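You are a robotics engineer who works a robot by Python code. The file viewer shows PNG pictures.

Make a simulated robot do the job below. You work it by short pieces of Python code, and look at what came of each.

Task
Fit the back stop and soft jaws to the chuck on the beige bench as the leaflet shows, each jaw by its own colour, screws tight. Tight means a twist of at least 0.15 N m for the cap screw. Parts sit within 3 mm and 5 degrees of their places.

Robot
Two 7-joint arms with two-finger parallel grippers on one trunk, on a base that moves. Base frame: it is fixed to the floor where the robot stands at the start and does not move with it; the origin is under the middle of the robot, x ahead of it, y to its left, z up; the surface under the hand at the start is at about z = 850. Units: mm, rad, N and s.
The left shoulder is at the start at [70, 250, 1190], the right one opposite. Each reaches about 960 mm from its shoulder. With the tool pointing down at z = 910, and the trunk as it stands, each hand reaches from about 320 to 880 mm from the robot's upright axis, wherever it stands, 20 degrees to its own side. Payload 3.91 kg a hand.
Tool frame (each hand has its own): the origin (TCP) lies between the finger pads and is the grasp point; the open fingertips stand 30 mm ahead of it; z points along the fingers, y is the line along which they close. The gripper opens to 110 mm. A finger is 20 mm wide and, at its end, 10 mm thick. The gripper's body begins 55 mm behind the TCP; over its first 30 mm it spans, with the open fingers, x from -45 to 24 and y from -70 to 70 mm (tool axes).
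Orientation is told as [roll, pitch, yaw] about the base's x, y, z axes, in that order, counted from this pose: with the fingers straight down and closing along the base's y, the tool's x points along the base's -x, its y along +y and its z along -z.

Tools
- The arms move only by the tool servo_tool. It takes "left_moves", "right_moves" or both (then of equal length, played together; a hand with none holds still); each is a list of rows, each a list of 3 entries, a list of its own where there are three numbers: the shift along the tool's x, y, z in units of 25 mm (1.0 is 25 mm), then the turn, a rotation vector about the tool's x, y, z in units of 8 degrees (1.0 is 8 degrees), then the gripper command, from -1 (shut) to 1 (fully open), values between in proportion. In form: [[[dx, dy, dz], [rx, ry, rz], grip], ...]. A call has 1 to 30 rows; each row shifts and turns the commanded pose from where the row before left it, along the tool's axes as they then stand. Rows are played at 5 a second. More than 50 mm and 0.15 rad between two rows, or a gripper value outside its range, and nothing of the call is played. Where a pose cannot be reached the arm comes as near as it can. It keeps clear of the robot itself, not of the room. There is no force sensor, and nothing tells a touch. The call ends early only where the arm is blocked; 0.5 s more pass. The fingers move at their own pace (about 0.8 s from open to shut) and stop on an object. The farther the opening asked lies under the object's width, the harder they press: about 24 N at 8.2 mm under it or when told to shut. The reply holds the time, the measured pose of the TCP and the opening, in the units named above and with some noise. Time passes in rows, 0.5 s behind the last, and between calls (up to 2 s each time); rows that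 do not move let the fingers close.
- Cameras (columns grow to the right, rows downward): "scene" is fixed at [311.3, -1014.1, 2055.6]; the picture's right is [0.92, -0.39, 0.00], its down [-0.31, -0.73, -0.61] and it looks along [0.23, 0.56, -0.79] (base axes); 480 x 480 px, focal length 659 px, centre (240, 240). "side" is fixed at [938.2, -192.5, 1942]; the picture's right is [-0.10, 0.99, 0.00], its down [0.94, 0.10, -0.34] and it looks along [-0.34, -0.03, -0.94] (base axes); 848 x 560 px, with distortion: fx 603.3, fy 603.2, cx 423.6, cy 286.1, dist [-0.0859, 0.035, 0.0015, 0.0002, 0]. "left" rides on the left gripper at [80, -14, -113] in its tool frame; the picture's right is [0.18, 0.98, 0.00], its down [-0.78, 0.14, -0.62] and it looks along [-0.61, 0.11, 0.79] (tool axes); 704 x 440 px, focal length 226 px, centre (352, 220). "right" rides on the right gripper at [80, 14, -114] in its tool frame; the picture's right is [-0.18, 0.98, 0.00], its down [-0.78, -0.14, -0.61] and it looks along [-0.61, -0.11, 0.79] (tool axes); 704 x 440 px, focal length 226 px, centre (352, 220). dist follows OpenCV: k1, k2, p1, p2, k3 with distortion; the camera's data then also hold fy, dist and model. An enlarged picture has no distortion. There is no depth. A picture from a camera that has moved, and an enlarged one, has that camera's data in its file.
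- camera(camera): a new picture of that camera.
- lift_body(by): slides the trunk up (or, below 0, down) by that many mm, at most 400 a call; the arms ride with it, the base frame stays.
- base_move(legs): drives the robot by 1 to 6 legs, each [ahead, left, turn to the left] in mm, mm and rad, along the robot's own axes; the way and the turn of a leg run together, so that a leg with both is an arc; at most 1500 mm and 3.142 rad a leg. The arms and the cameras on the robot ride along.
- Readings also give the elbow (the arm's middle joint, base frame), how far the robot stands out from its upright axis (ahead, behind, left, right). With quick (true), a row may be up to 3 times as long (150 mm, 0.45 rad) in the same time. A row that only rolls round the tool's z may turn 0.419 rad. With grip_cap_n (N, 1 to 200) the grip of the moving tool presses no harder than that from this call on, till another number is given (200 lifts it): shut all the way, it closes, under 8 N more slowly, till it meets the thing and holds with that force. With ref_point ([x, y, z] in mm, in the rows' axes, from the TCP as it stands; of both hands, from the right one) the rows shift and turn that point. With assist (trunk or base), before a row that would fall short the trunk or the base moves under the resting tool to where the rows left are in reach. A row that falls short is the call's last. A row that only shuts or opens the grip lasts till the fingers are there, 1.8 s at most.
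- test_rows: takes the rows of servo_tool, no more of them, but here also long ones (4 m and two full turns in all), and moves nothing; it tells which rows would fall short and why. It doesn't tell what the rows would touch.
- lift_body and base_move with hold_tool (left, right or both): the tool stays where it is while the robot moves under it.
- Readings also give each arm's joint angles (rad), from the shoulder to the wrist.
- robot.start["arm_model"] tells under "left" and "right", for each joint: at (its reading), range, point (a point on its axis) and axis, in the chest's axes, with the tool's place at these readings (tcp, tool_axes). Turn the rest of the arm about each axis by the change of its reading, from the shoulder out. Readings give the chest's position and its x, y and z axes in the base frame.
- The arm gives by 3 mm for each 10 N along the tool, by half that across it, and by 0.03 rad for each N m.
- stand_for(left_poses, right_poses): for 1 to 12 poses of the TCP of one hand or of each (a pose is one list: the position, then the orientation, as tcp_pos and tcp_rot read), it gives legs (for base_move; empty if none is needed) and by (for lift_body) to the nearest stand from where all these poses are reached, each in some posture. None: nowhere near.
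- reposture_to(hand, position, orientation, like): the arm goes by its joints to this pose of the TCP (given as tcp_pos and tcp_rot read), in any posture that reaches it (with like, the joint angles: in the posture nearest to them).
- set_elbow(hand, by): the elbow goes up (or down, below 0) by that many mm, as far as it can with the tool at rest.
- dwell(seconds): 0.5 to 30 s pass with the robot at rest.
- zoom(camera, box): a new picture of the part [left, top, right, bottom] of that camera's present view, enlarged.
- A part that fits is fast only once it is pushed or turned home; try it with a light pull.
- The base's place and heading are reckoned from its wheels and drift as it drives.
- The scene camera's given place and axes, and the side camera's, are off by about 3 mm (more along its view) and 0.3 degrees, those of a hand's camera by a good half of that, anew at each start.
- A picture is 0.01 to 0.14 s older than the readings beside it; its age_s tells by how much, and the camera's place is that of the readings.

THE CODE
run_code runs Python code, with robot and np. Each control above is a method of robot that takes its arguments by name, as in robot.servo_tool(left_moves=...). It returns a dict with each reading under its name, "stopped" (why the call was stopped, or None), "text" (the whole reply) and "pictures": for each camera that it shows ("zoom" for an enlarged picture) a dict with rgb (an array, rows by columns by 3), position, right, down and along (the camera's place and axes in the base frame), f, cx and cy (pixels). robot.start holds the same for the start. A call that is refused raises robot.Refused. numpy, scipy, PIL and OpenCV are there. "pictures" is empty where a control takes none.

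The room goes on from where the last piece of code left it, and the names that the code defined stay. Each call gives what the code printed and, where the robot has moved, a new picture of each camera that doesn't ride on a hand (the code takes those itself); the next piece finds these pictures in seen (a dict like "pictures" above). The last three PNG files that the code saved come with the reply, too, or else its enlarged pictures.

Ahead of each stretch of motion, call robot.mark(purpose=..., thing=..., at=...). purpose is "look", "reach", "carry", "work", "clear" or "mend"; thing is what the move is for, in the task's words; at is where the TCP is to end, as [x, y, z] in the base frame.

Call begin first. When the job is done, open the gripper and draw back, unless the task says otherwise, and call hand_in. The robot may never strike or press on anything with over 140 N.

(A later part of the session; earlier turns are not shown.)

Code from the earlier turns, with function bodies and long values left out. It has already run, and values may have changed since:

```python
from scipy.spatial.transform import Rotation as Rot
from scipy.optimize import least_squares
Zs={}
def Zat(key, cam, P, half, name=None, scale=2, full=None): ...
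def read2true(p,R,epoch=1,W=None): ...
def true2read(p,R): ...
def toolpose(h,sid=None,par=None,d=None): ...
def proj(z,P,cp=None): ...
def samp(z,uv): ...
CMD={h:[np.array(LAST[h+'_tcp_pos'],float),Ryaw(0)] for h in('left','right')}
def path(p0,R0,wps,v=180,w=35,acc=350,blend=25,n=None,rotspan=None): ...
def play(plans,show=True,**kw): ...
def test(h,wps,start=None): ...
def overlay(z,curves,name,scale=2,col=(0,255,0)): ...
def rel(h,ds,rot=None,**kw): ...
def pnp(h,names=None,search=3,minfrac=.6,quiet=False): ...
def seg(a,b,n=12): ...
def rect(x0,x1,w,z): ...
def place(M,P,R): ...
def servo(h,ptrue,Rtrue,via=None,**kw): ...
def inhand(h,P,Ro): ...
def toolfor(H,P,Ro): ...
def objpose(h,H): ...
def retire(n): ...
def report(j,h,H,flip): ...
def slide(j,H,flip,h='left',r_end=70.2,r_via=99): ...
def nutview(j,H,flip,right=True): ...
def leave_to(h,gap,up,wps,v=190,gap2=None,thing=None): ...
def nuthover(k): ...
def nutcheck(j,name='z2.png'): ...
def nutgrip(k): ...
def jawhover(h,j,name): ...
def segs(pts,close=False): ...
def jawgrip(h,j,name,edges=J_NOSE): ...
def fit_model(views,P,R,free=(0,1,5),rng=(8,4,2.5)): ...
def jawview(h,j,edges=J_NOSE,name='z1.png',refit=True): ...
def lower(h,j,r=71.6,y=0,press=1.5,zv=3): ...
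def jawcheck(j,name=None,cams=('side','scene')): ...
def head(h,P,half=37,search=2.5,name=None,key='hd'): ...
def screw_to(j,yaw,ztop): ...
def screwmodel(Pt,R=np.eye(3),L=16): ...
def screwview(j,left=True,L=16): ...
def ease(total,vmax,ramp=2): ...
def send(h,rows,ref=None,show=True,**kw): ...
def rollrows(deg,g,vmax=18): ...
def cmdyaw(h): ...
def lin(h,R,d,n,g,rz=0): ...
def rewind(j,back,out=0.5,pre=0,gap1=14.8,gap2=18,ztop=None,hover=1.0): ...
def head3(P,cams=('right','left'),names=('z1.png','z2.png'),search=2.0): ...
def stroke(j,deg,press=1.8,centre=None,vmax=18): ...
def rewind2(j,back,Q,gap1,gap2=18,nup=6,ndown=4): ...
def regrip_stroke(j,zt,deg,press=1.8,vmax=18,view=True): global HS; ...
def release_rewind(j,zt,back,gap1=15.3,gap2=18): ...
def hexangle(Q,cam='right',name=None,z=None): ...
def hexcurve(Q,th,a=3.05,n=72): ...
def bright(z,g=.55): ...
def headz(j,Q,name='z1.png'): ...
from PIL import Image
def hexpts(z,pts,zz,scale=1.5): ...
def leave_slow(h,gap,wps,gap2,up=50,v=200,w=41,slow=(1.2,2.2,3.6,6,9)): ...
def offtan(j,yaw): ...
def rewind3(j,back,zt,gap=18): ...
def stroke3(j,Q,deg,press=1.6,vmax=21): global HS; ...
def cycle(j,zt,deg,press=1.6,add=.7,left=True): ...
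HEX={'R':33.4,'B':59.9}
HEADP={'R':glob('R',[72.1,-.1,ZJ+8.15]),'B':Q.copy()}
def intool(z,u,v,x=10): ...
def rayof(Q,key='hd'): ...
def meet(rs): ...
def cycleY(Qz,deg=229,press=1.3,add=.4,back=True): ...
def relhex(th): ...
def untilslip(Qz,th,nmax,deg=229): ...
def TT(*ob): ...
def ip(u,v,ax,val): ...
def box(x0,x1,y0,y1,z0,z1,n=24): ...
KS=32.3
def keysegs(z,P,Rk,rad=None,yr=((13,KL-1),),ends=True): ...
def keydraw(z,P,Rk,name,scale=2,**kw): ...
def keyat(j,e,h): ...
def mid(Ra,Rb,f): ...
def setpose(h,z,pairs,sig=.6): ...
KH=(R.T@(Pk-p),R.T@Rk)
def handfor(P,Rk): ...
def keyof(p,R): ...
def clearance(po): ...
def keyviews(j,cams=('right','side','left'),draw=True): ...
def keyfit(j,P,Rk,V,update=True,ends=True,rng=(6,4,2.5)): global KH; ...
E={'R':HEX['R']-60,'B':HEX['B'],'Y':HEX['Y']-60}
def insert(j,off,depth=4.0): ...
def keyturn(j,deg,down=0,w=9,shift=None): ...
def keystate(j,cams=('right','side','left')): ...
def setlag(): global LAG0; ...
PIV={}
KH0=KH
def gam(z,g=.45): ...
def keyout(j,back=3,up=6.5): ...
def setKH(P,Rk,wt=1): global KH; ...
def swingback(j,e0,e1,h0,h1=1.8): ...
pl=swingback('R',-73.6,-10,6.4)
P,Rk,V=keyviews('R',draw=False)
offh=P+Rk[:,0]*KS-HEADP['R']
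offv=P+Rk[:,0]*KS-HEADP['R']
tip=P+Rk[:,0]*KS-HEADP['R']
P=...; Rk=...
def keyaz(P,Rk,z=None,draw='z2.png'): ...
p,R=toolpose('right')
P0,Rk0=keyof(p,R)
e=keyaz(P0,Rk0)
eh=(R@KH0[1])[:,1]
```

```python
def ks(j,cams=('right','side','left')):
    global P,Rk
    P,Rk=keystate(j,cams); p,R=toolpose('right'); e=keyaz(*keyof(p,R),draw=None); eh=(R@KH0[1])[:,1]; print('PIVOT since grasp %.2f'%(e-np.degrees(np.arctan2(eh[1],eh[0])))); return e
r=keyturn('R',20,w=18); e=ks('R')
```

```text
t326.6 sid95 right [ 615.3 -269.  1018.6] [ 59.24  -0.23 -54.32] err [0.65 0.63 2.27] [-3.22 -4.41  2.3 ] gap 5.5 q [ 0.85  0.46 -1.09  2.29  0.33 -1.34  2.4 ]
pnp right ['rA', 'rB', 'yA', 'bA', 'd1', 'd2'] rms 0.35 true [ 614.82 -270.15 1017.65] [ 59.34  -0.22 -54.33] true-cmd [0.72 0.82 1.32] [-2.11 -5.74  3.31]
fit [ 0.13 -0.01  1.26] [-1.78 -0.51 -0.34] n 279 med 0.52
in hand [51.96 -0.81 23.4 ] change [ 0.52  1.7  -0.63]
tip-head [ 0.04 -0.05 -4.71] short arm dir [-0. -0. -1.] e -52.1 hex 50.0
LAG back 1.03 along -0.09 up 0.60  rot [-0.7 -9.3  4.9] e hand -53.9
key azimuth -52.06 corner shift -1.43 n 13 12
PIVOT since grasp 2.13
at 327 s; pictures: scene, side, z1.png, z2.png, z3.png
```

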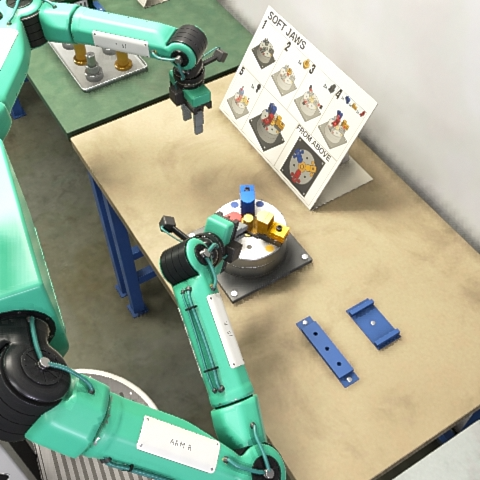

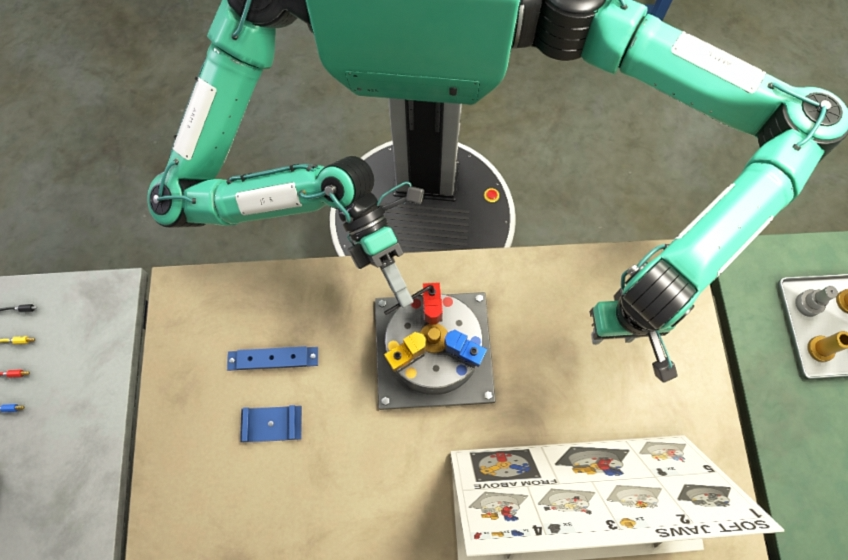

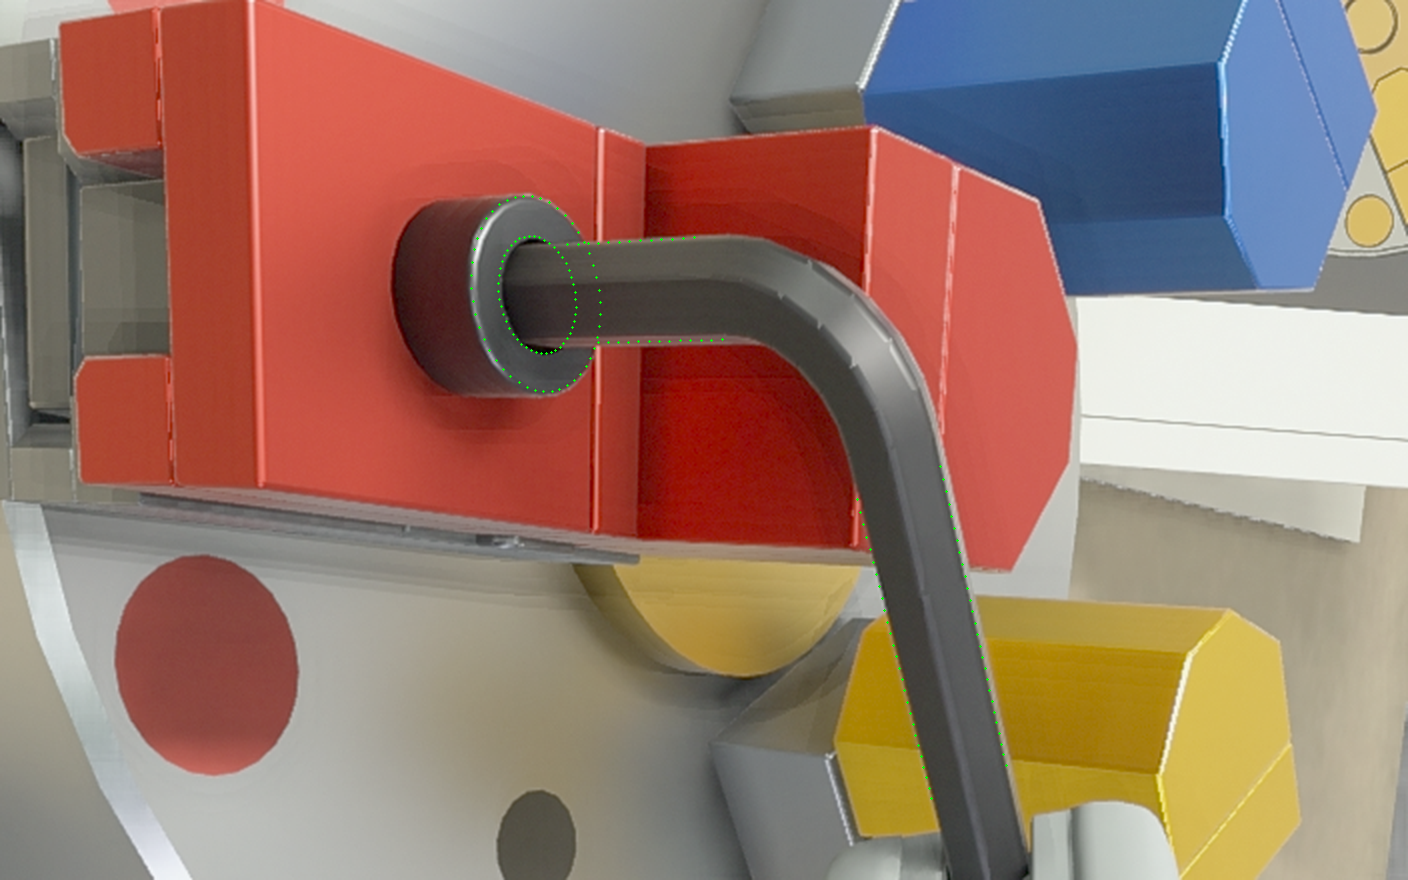

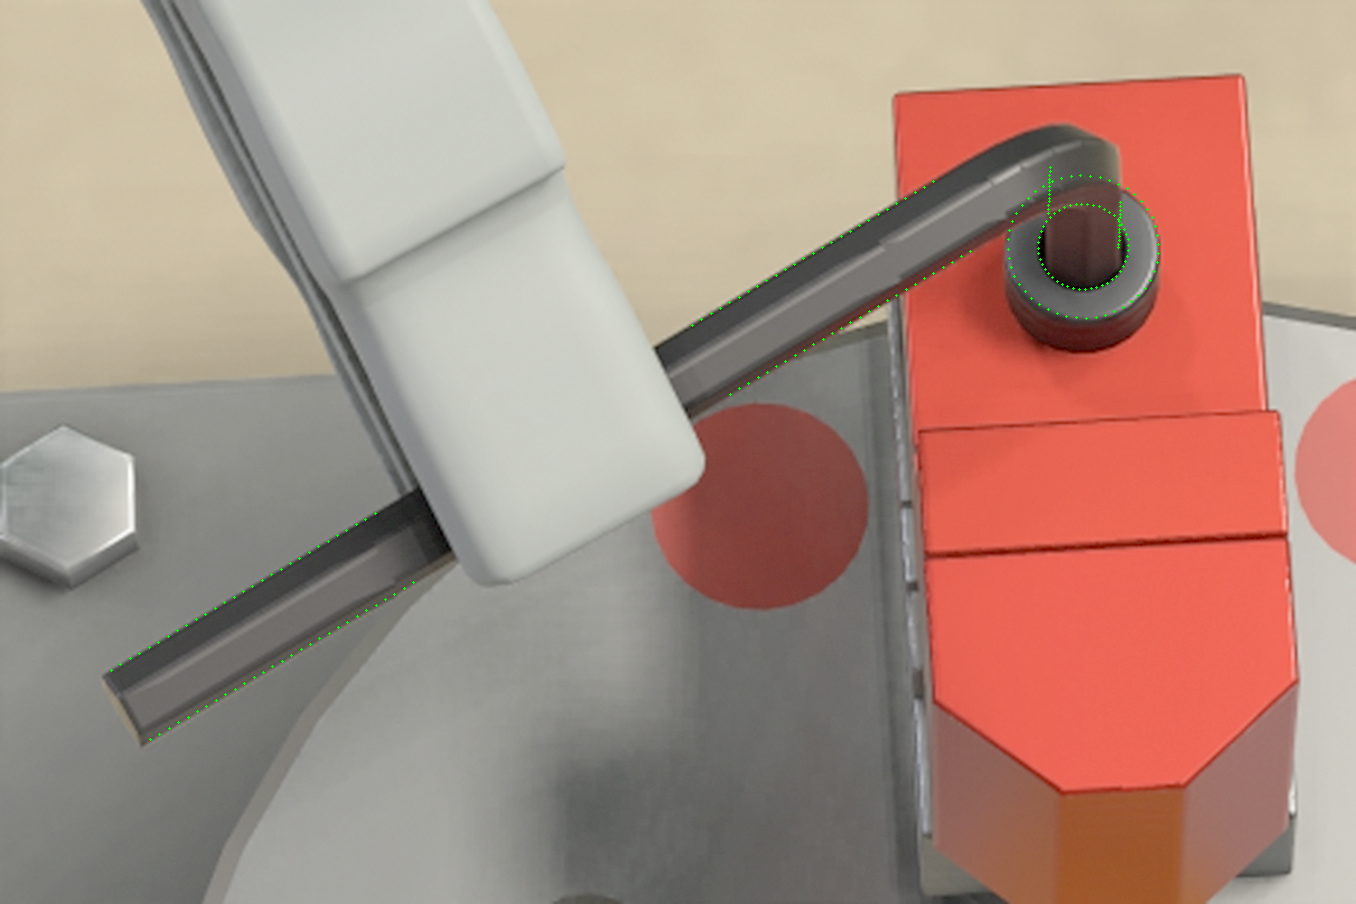

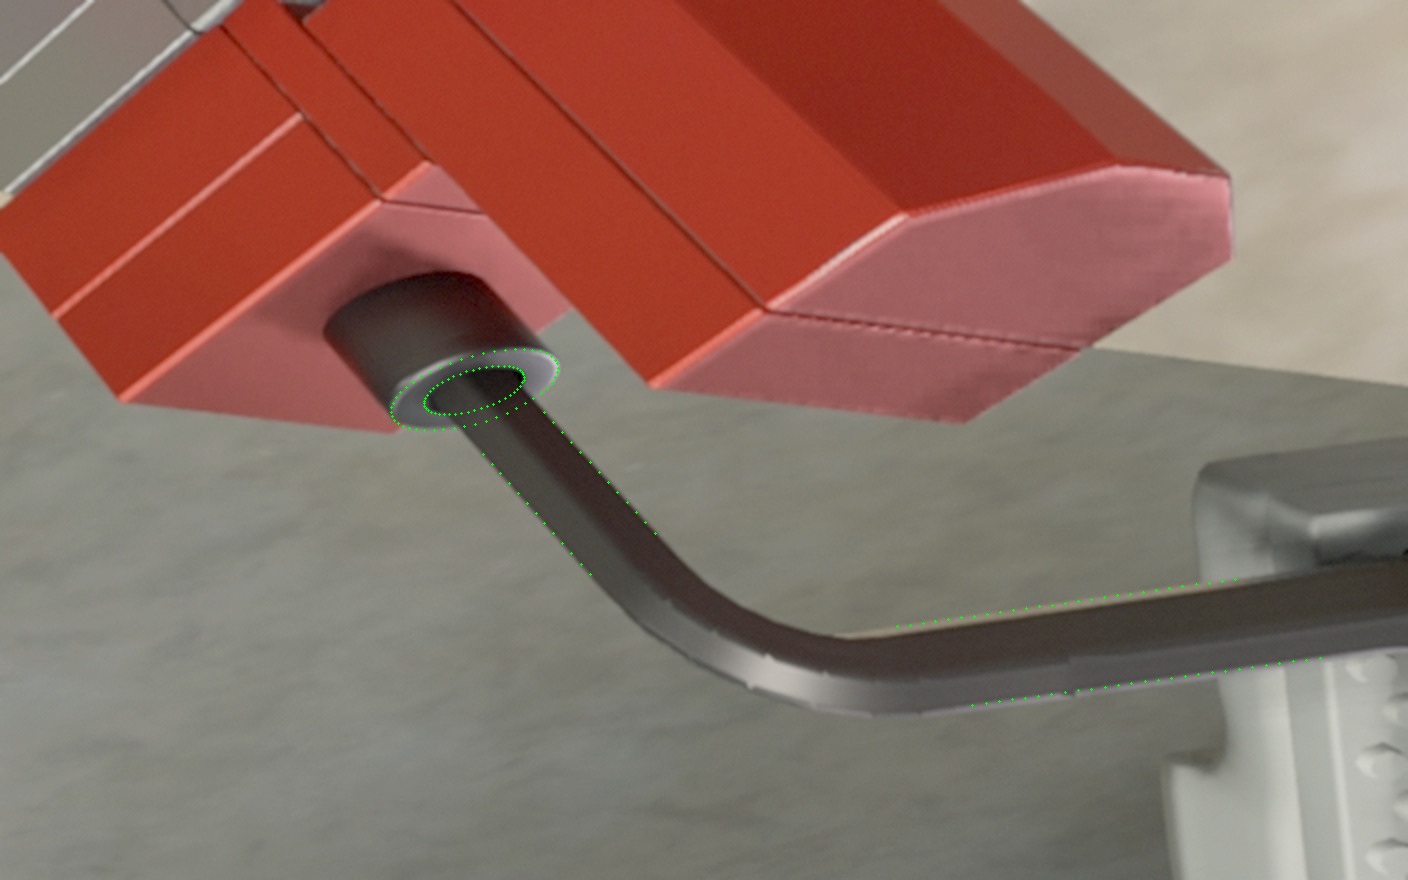

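```python
zl0=Zat('hl0','left',HEADP['R']-[0,0,6],14)
r=keyturn('R',22,w=18); e=ks('R')
zl1=Zat('hl1','left',HEADP['R']-[0,0,6],14)
Image.fromarray(np.vstack([bright(zl0)['rgb'],bright(zl1)['rgb']])).resize((1056,1320)).save('z3.png')
```

```text
t328.4 sid96 right [ 594.8 -269.3 1018.1] [ 59.36  -0.29 -76.2 ] err [1.49 1.5  1.77] [-5.13 -5.07  4.28] gap 5.5 q [ 0.82  0.28 -1.17  2.31 -0.01 -1.78  2.62]
pnp right ['rA', 'rB', 'yA', 'd1', 'd2'] rms 0.36 true [ 593.71 -271.51 1017.6 ] [ 59.39  -0.33 -76.39] true-cmd [0.96 0.59 1.27] [-5.69 -5.79  2.32]
fit [-0.12  0.07  1.48] [-1.94 -0.22 -0.62] n 313 med 0.59
in hand [51.88 -0.7  23.08] change [ 0.23  1.98 -0.46]
tip-head [ 0.07  0.06 -4.58] short arm dir [ 0.  0. -1.] e -74.0 hex 50.0
LAG back 1.09 along -0.18 up 0.55  rot [-4.3 -9.4  3.9] e hand -75.9
key azimuth -73.78 corner shift -1.70 n 13 12
PIVOT since grasp 2.47
at 328 s; pictures: scene, side, z1.png, z2.png, z3.png
```

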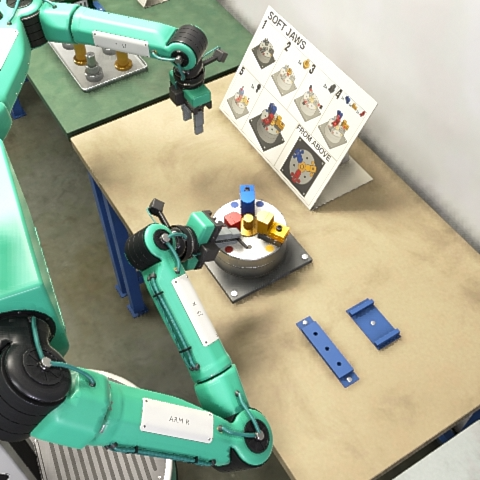

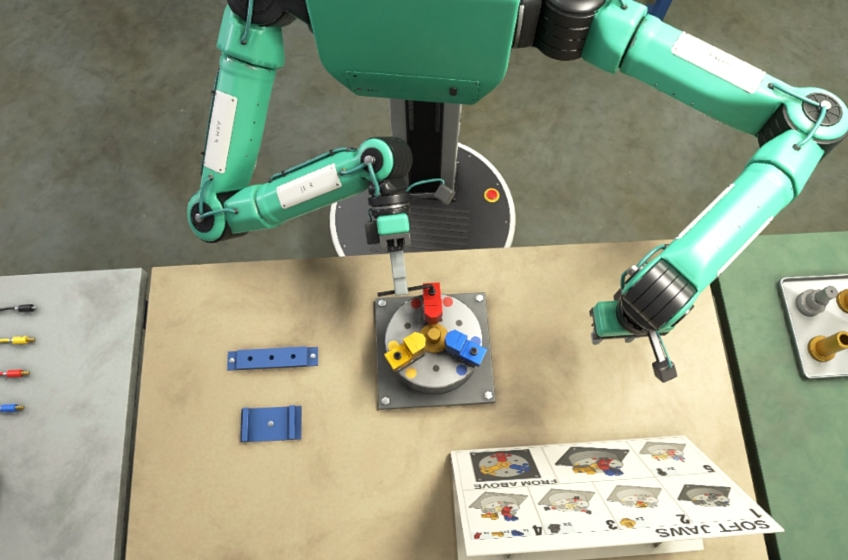

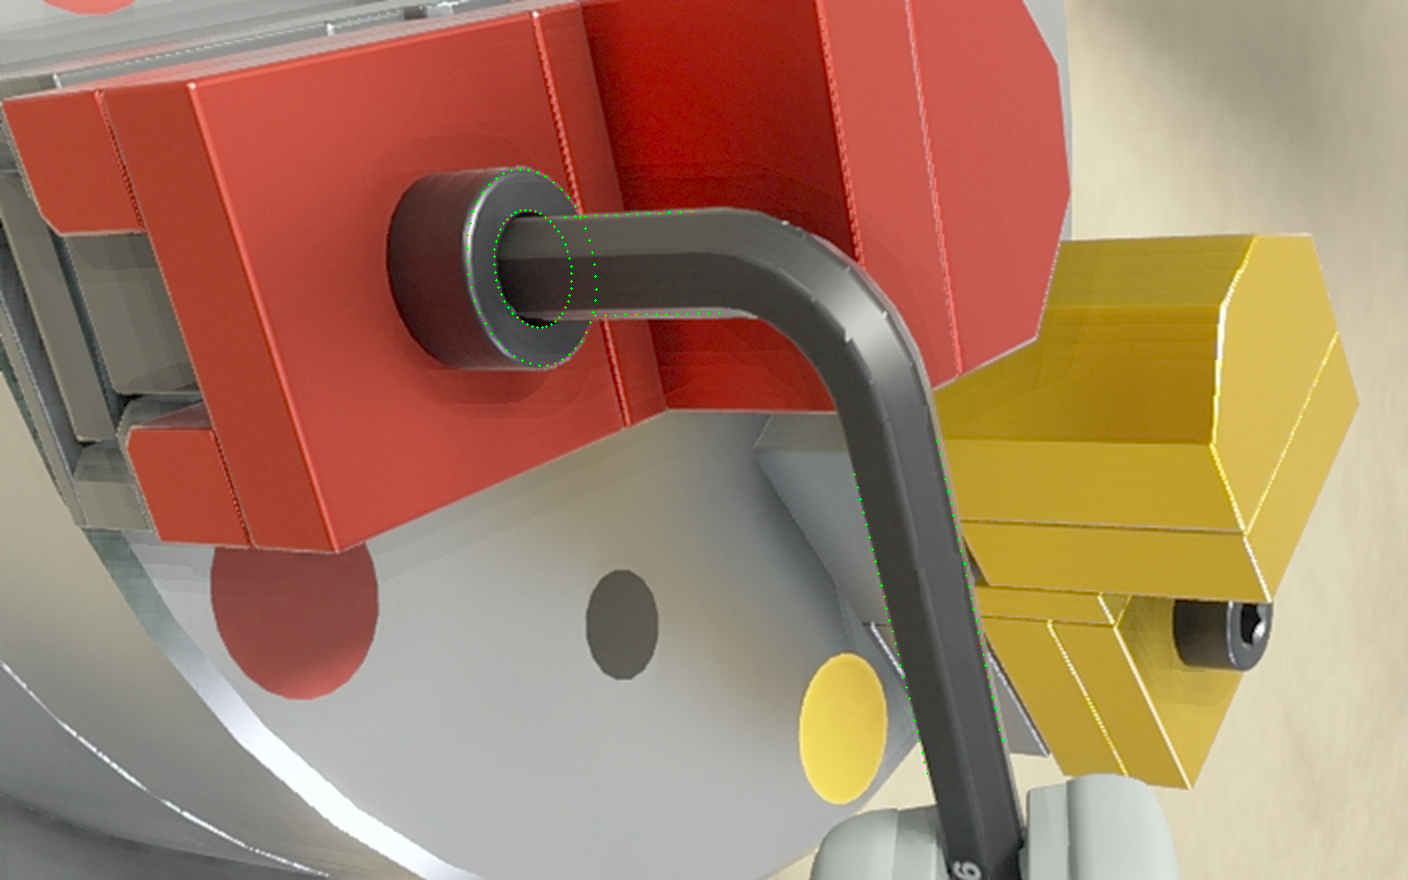

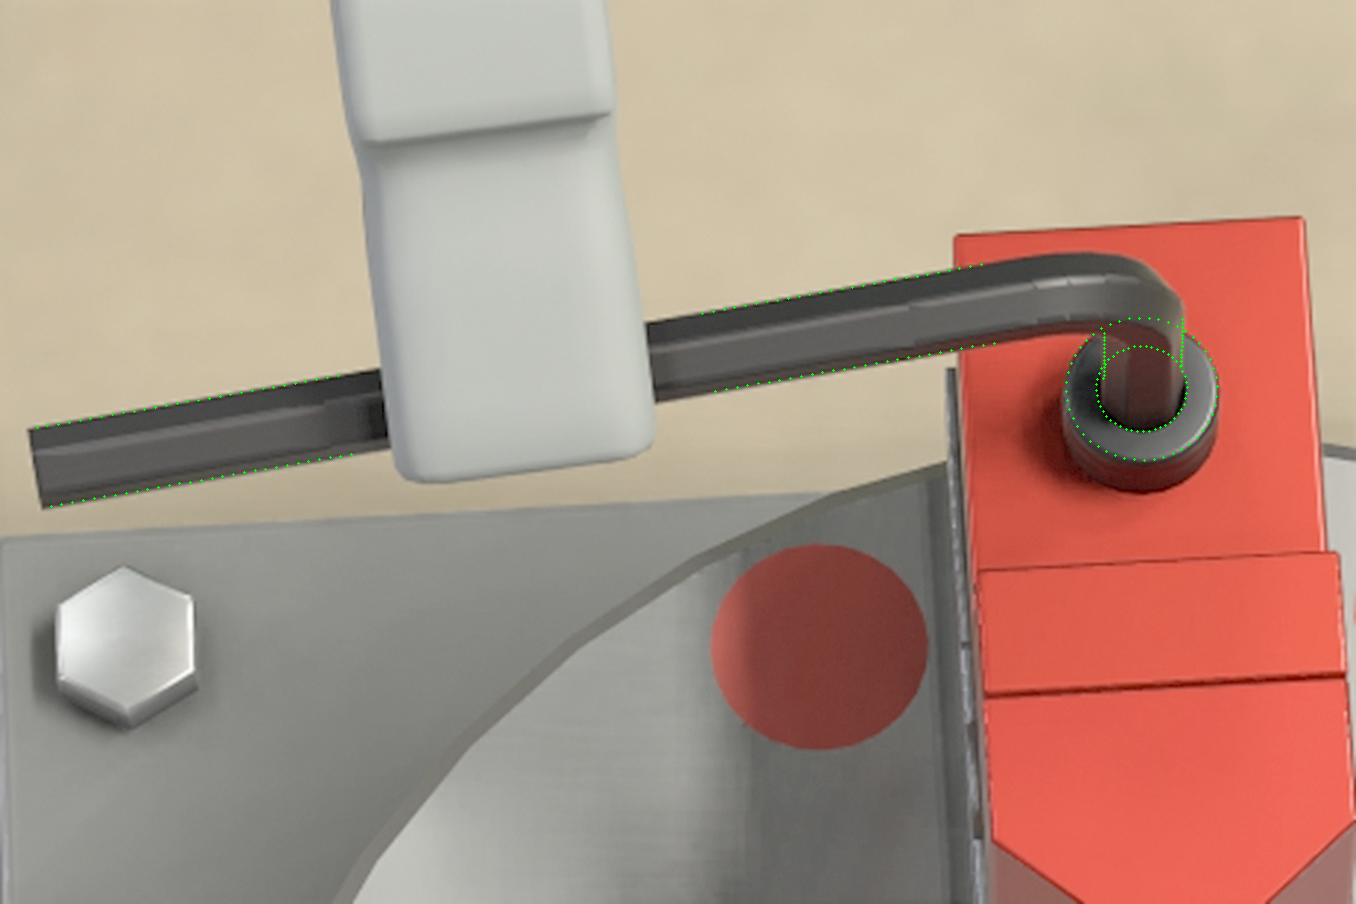

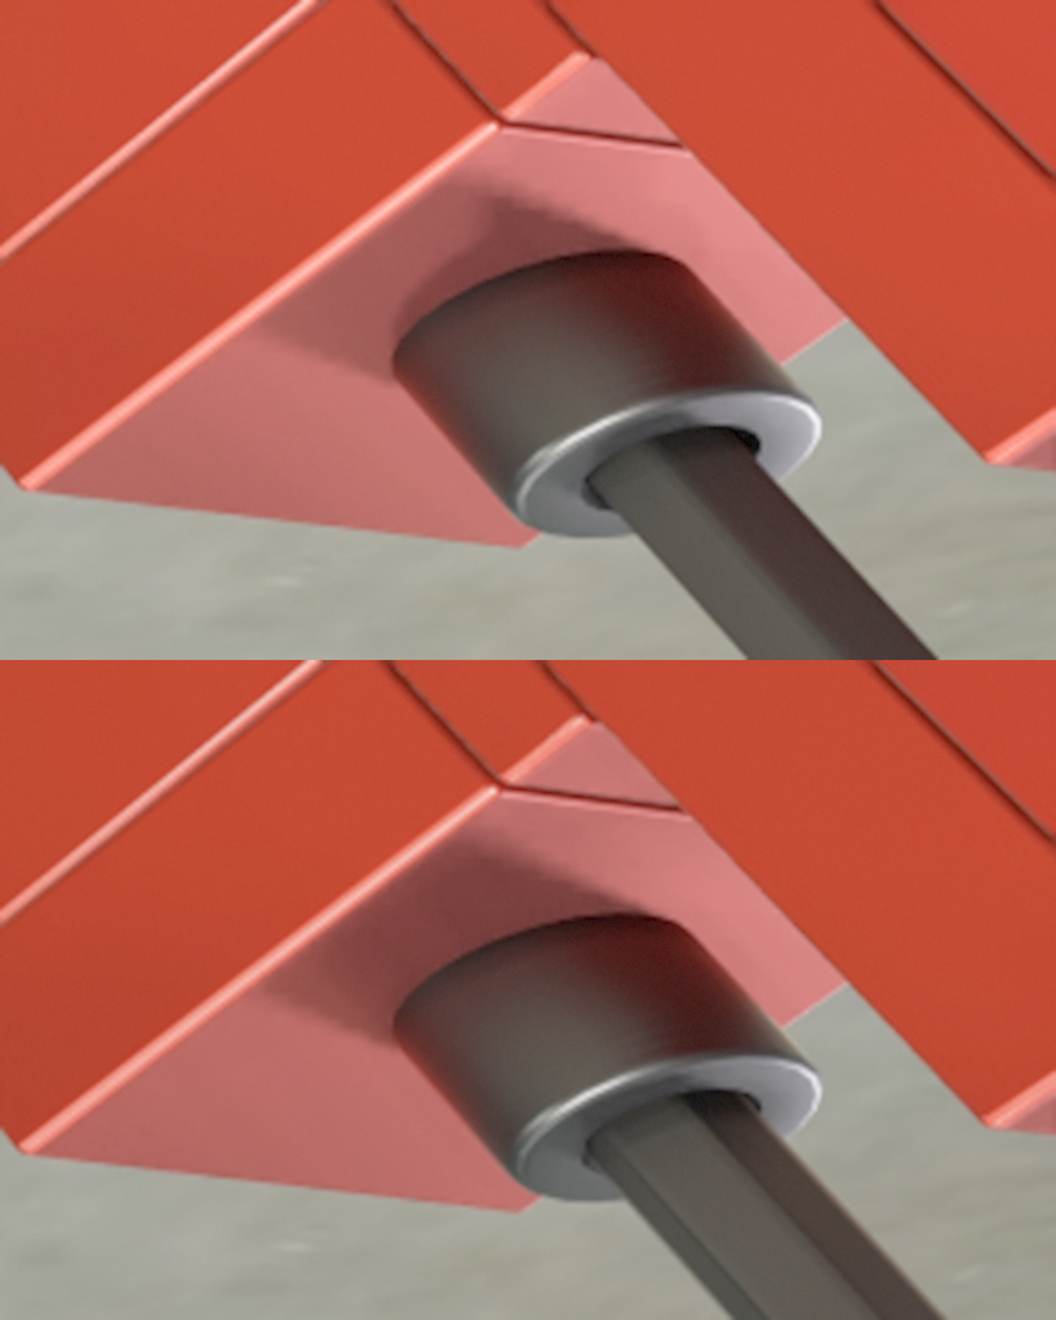

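```python
setKH(P,Rk,.85); print(KH[0])
def keytransit(j0,j1,e1,back=4,h1=3.5,hz=27):
    po,g=keyout(j0,back=back,up=8); po=po[:4]
    u=handfor(*keyat(j1,e1,h1)); u=(u[0]-[-.4,-.6,.5],u[1]); pt,Rt=read2true(*po[-1])
    wps=[(pt+[0,0,hz-3],mid(Rt,u[1],.05)),(u[0]+[0,0,hz-h1],mid(Rt,u[1],.97)),u]
    p2=path(po[-1][0],po[-1][1],[true2read(*a) for a in wps],v=130,w=32,acc=260,blend=10); po+=p2
    return po,[-1]*len(po)
PIV0=dict(PIV); E['B']=HEX['B']; pl=keytransit('R','B',E['B']); print(len(pl[0]),[c for c in clearance(pl[0])])
test('right',[read2true(*pl[0][k]) for k in(6,10,-1)]+[handfor(*keyat('B',e,-4.4)) for e in(-20,-40,-60,-75,-85,-95)])
```

```text
[51.89 -0.61 23.28]
19 [(-6, 999), (-6, 999), (-4, 999), (0, 999), (5, 999), (19, 999), (24, 999), (24, 999), (12, 999), (12, 999), (12, 298), (12, 288), (12, 243), (12, 223), (26, 187), (26, 172), (21, 159), (7, 151), (2, 148)]
every row is in reach
at 328 s; pictures: scene, side
```

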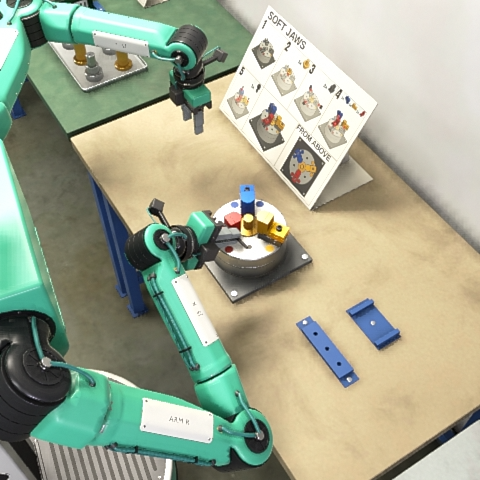

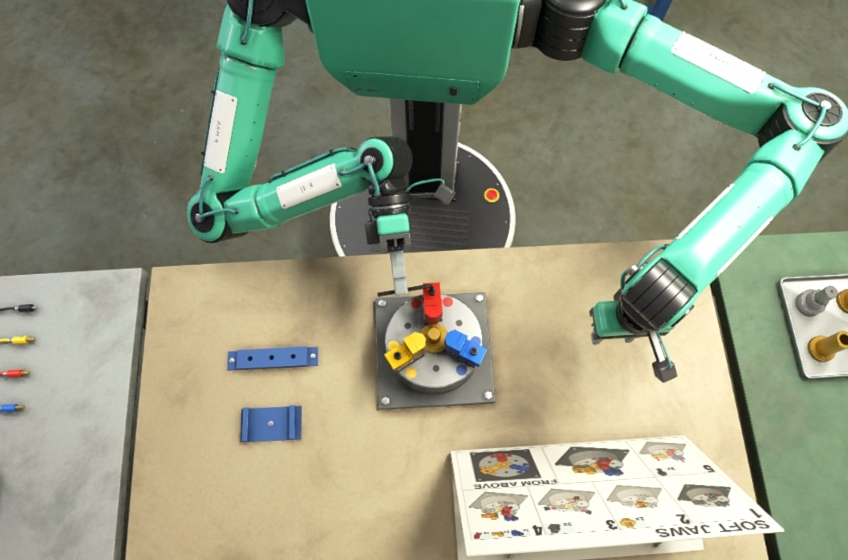

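```python
robot.mark(purpose='carry',thing='hex key to the blue jaw\'s cap screw',at=handfor(*keyat('B',E['B'],3.5))[0].tolist())
r=play({'right':pl})
def aim(j,cams=('right','side','left'),update=.7):
    global P,Rk
    P,Rk,V=keyviews(j,cams,draw=False); offh=P+Rk[:,0]*KS-HEADP[j]; print('tip-head (hand)',offh)
    P,Rk=keyfit(j,P,Rk,V,update=False,ends=True,rng=(6,4,2.5)); offv=P+Rk[:,0]*KS-HEADP[j]; return offh,offv
offh,offv=aim('B')
z=Zat('hx','side',HEADP['R'],7); HEX['R']=hexangle(HEADP['R'],'side',z=z)
```

```text
t333.3 sid97 right [ 748.4 -156.2 1027.9] [59.07 -0.23 -1.09] err [-1.34  0.32  2.59] [-4.03  2.42 -0.98] gap 5.4 q [ 1.12  0.24 -1.06  1.43  1.62 -0.99  0.93]
pnp right ['bA', 'bB', 'd2', 'd3'] rms 0.69 true [ 748.33 -158.59 1026.94] [59.06 -0.22 -1.23] true-cmd [-1.   -0.56  1.64] [-4.15  2.54 -2.17]
tip-head (hand) [-0.67 -0.03  4.68]
fit [-0.39 -0.21 -0.78] [ 0.71 -1.37 -0.6 ] n 261 med 0.46
in hand [52.13  0.12 23.74] change [ 1.4  -0.32  0.83]
tip-head [-1.22 -0.04  5.08] short arm dir [-0.01 -0.03 -1.  ] e 0.2 hex 1.0
hex 51.4 argmax 50 contrast 9.9 rel. to hand 52.6
at 333 s; pictures: scene, side, z1.png, z2.png, z3.png
```

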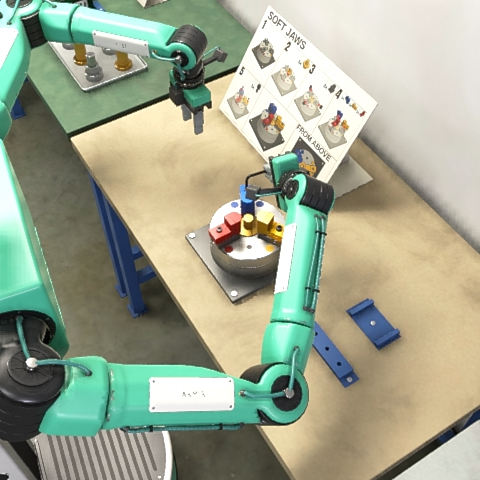

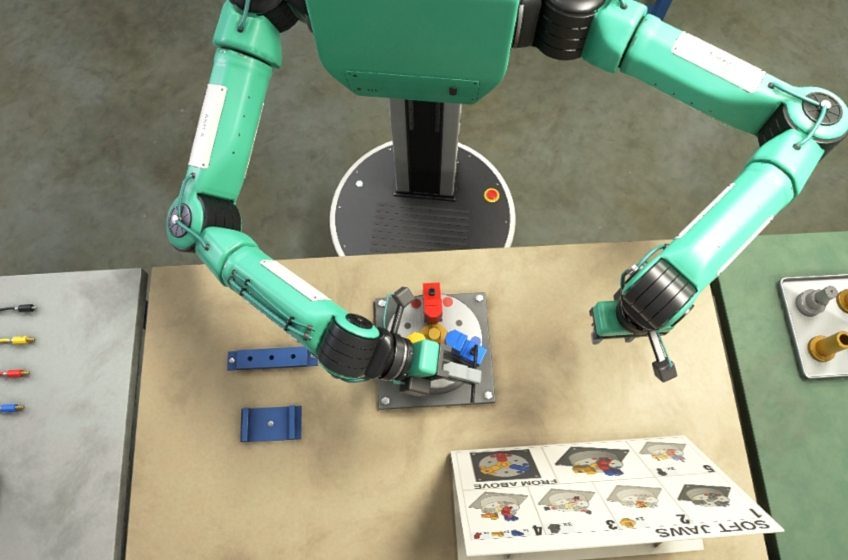

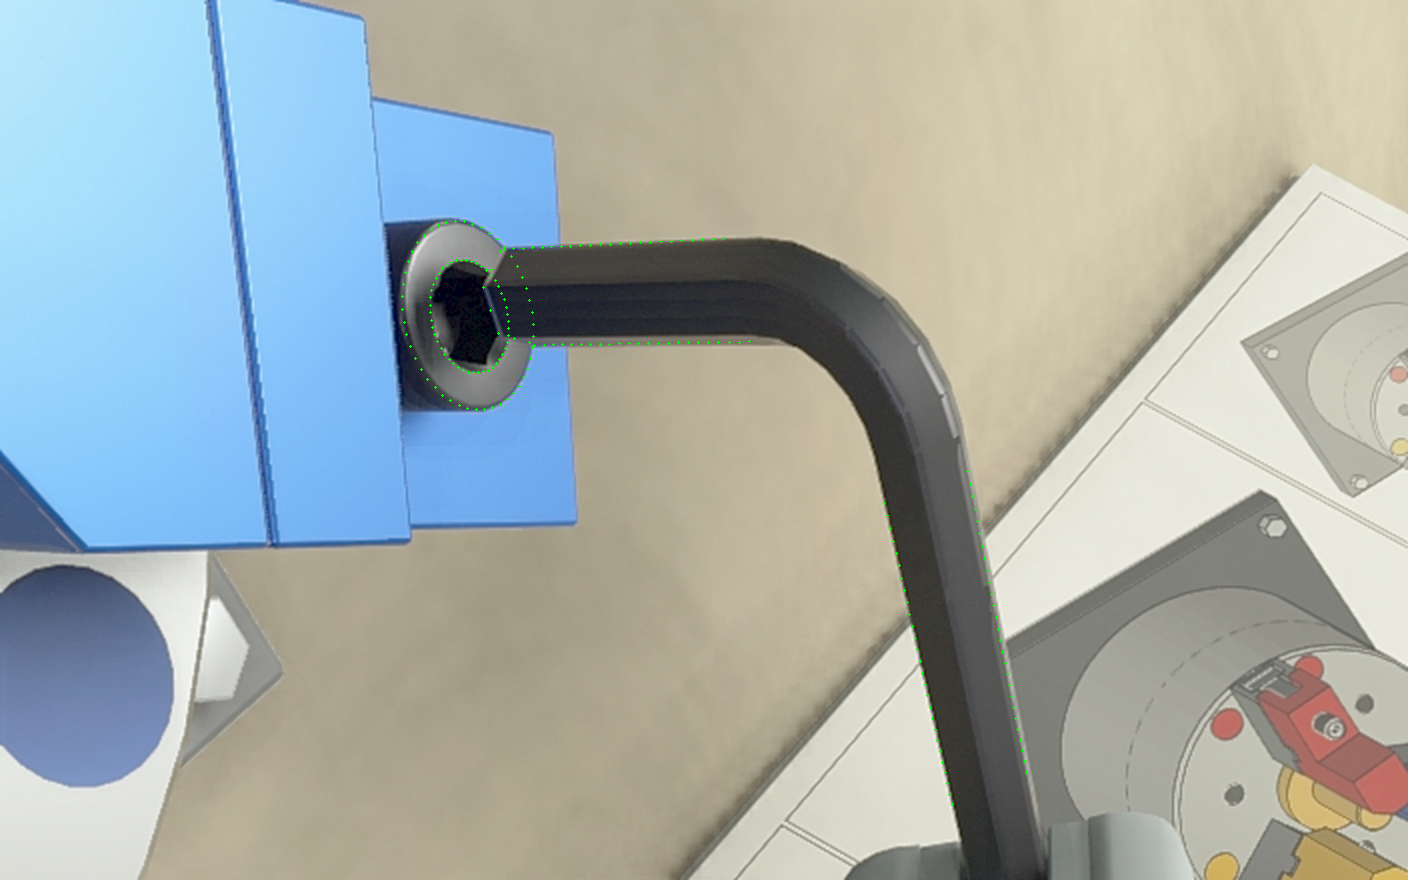

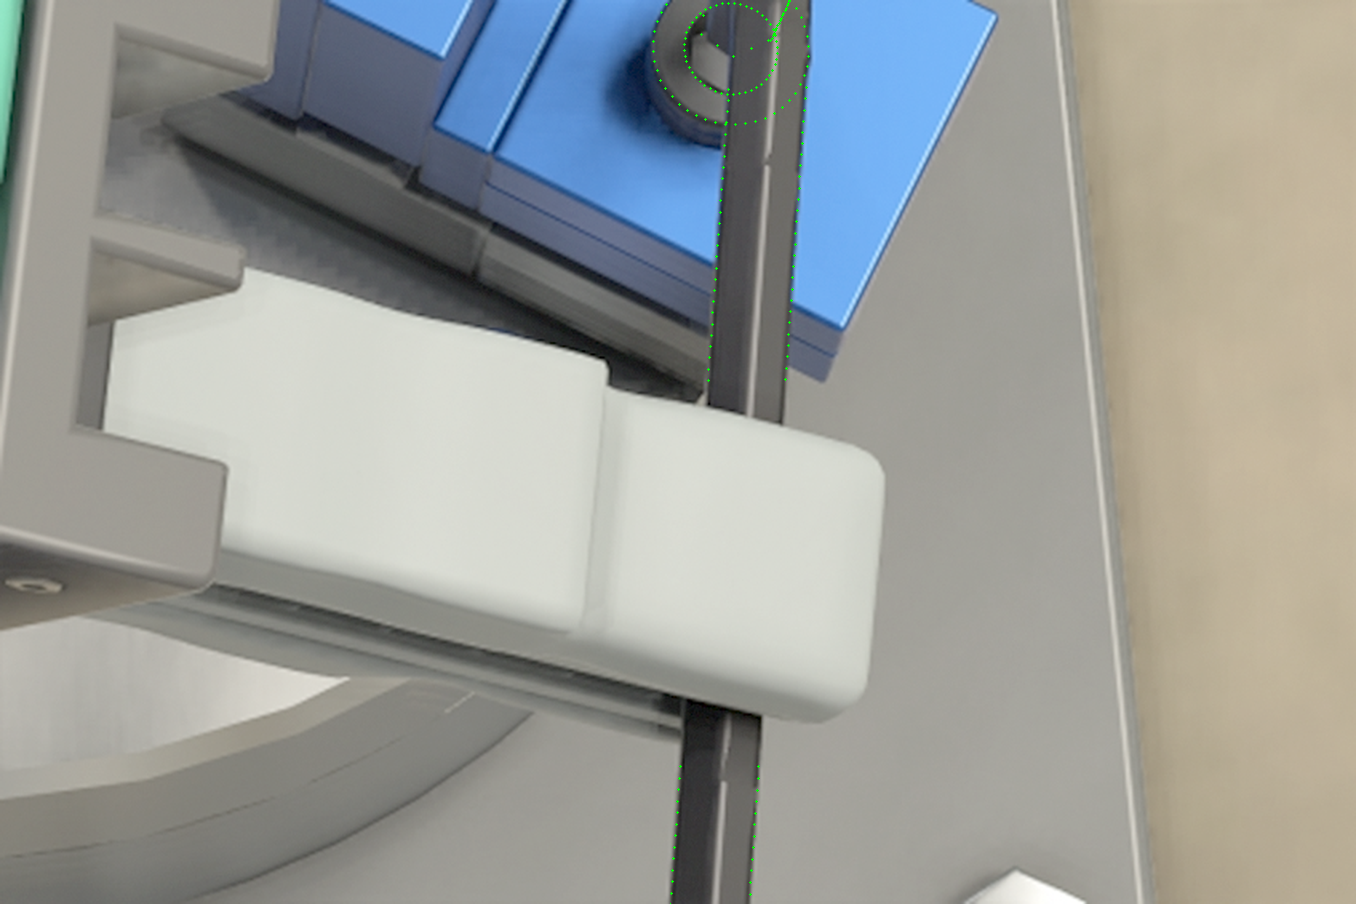

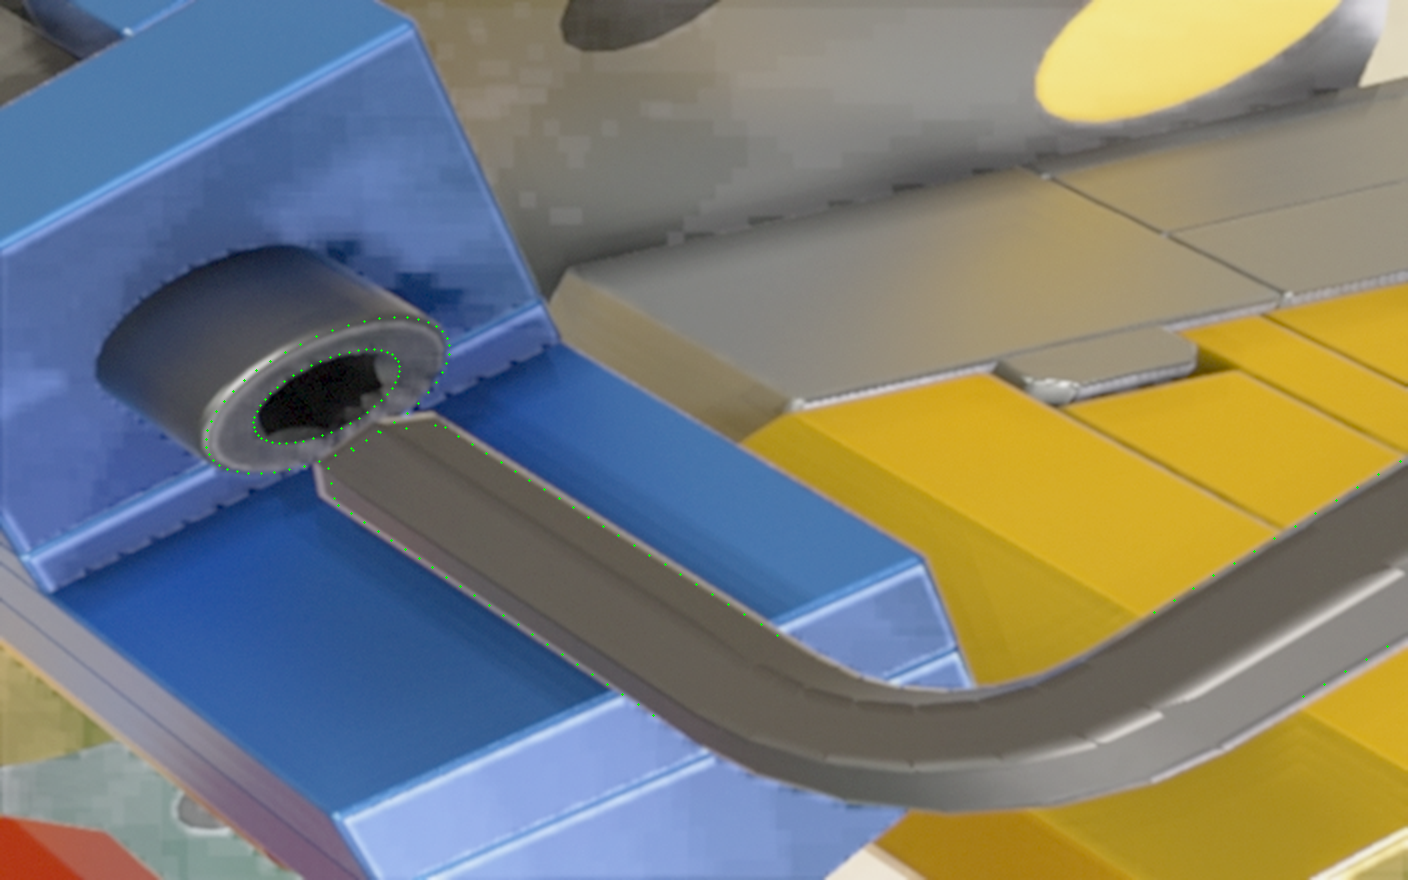

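```python
setKH(P,Rk,.6)
robot.mark(purpose='carry',thing='hex key into the blue jaw\'s cap screw',at=handfor(*keyat('B',E['B'],-4.3))[0].tolist())
def insert2(j,off,depth=4.2):
    return play({'right':rel('right',[[-off[0],-off[1],-max(off[2]-1.5,.3)],[-off[0],-off[1],-off[2]-depth]],v=11,blend=.5)})
r=insert2('B',np.array([-1.15,.15,4.8]))
pnp('right',minfrac=.5,quiet=True); setlag(); e=ks('B')
```

```text
t334.5 sid98 right [ 749.9 -156.3 1018.3] [58.96  0.06 -0.97] err [-0.99  0.37  1.99] [-5.94  7.45  1.02] gap 5.4 q [ 1.11  0.23 -1.06  1.42  1.62 -0.98  0.91]
pnp right ['bA', 'bB', 'd2', 'd3'] rms 0.41 true [ 749.85 -158.75 1017.86] [59.    0.04 -1.1 ] true-cmd [-0.63 -0.57  1.56] [-5.27  7.16  0.04]
fit [-0.49 -0.28 -0.1 ] [ 0.18 -2.41 -0.59] n 220 med 0.4
in hand [52.31  0.31 23.39] change [2.43 0.13 0.52]
tip-head [-0.33 -1.62 -3.39] short arm dir [-0.02 -0.06 -1.  ] e 0.4 hex 1.0
LAG back 0.00 along 0.01 up -0.03  rot [0.2 0.  0.2] e hand 0.6
key azimuth 0.31 corner shift 0.08 n 10 4
PIVOT since grasp 1.27
at 335 s; pictures: scene, side, z1.png, z2.png, z3.png
```

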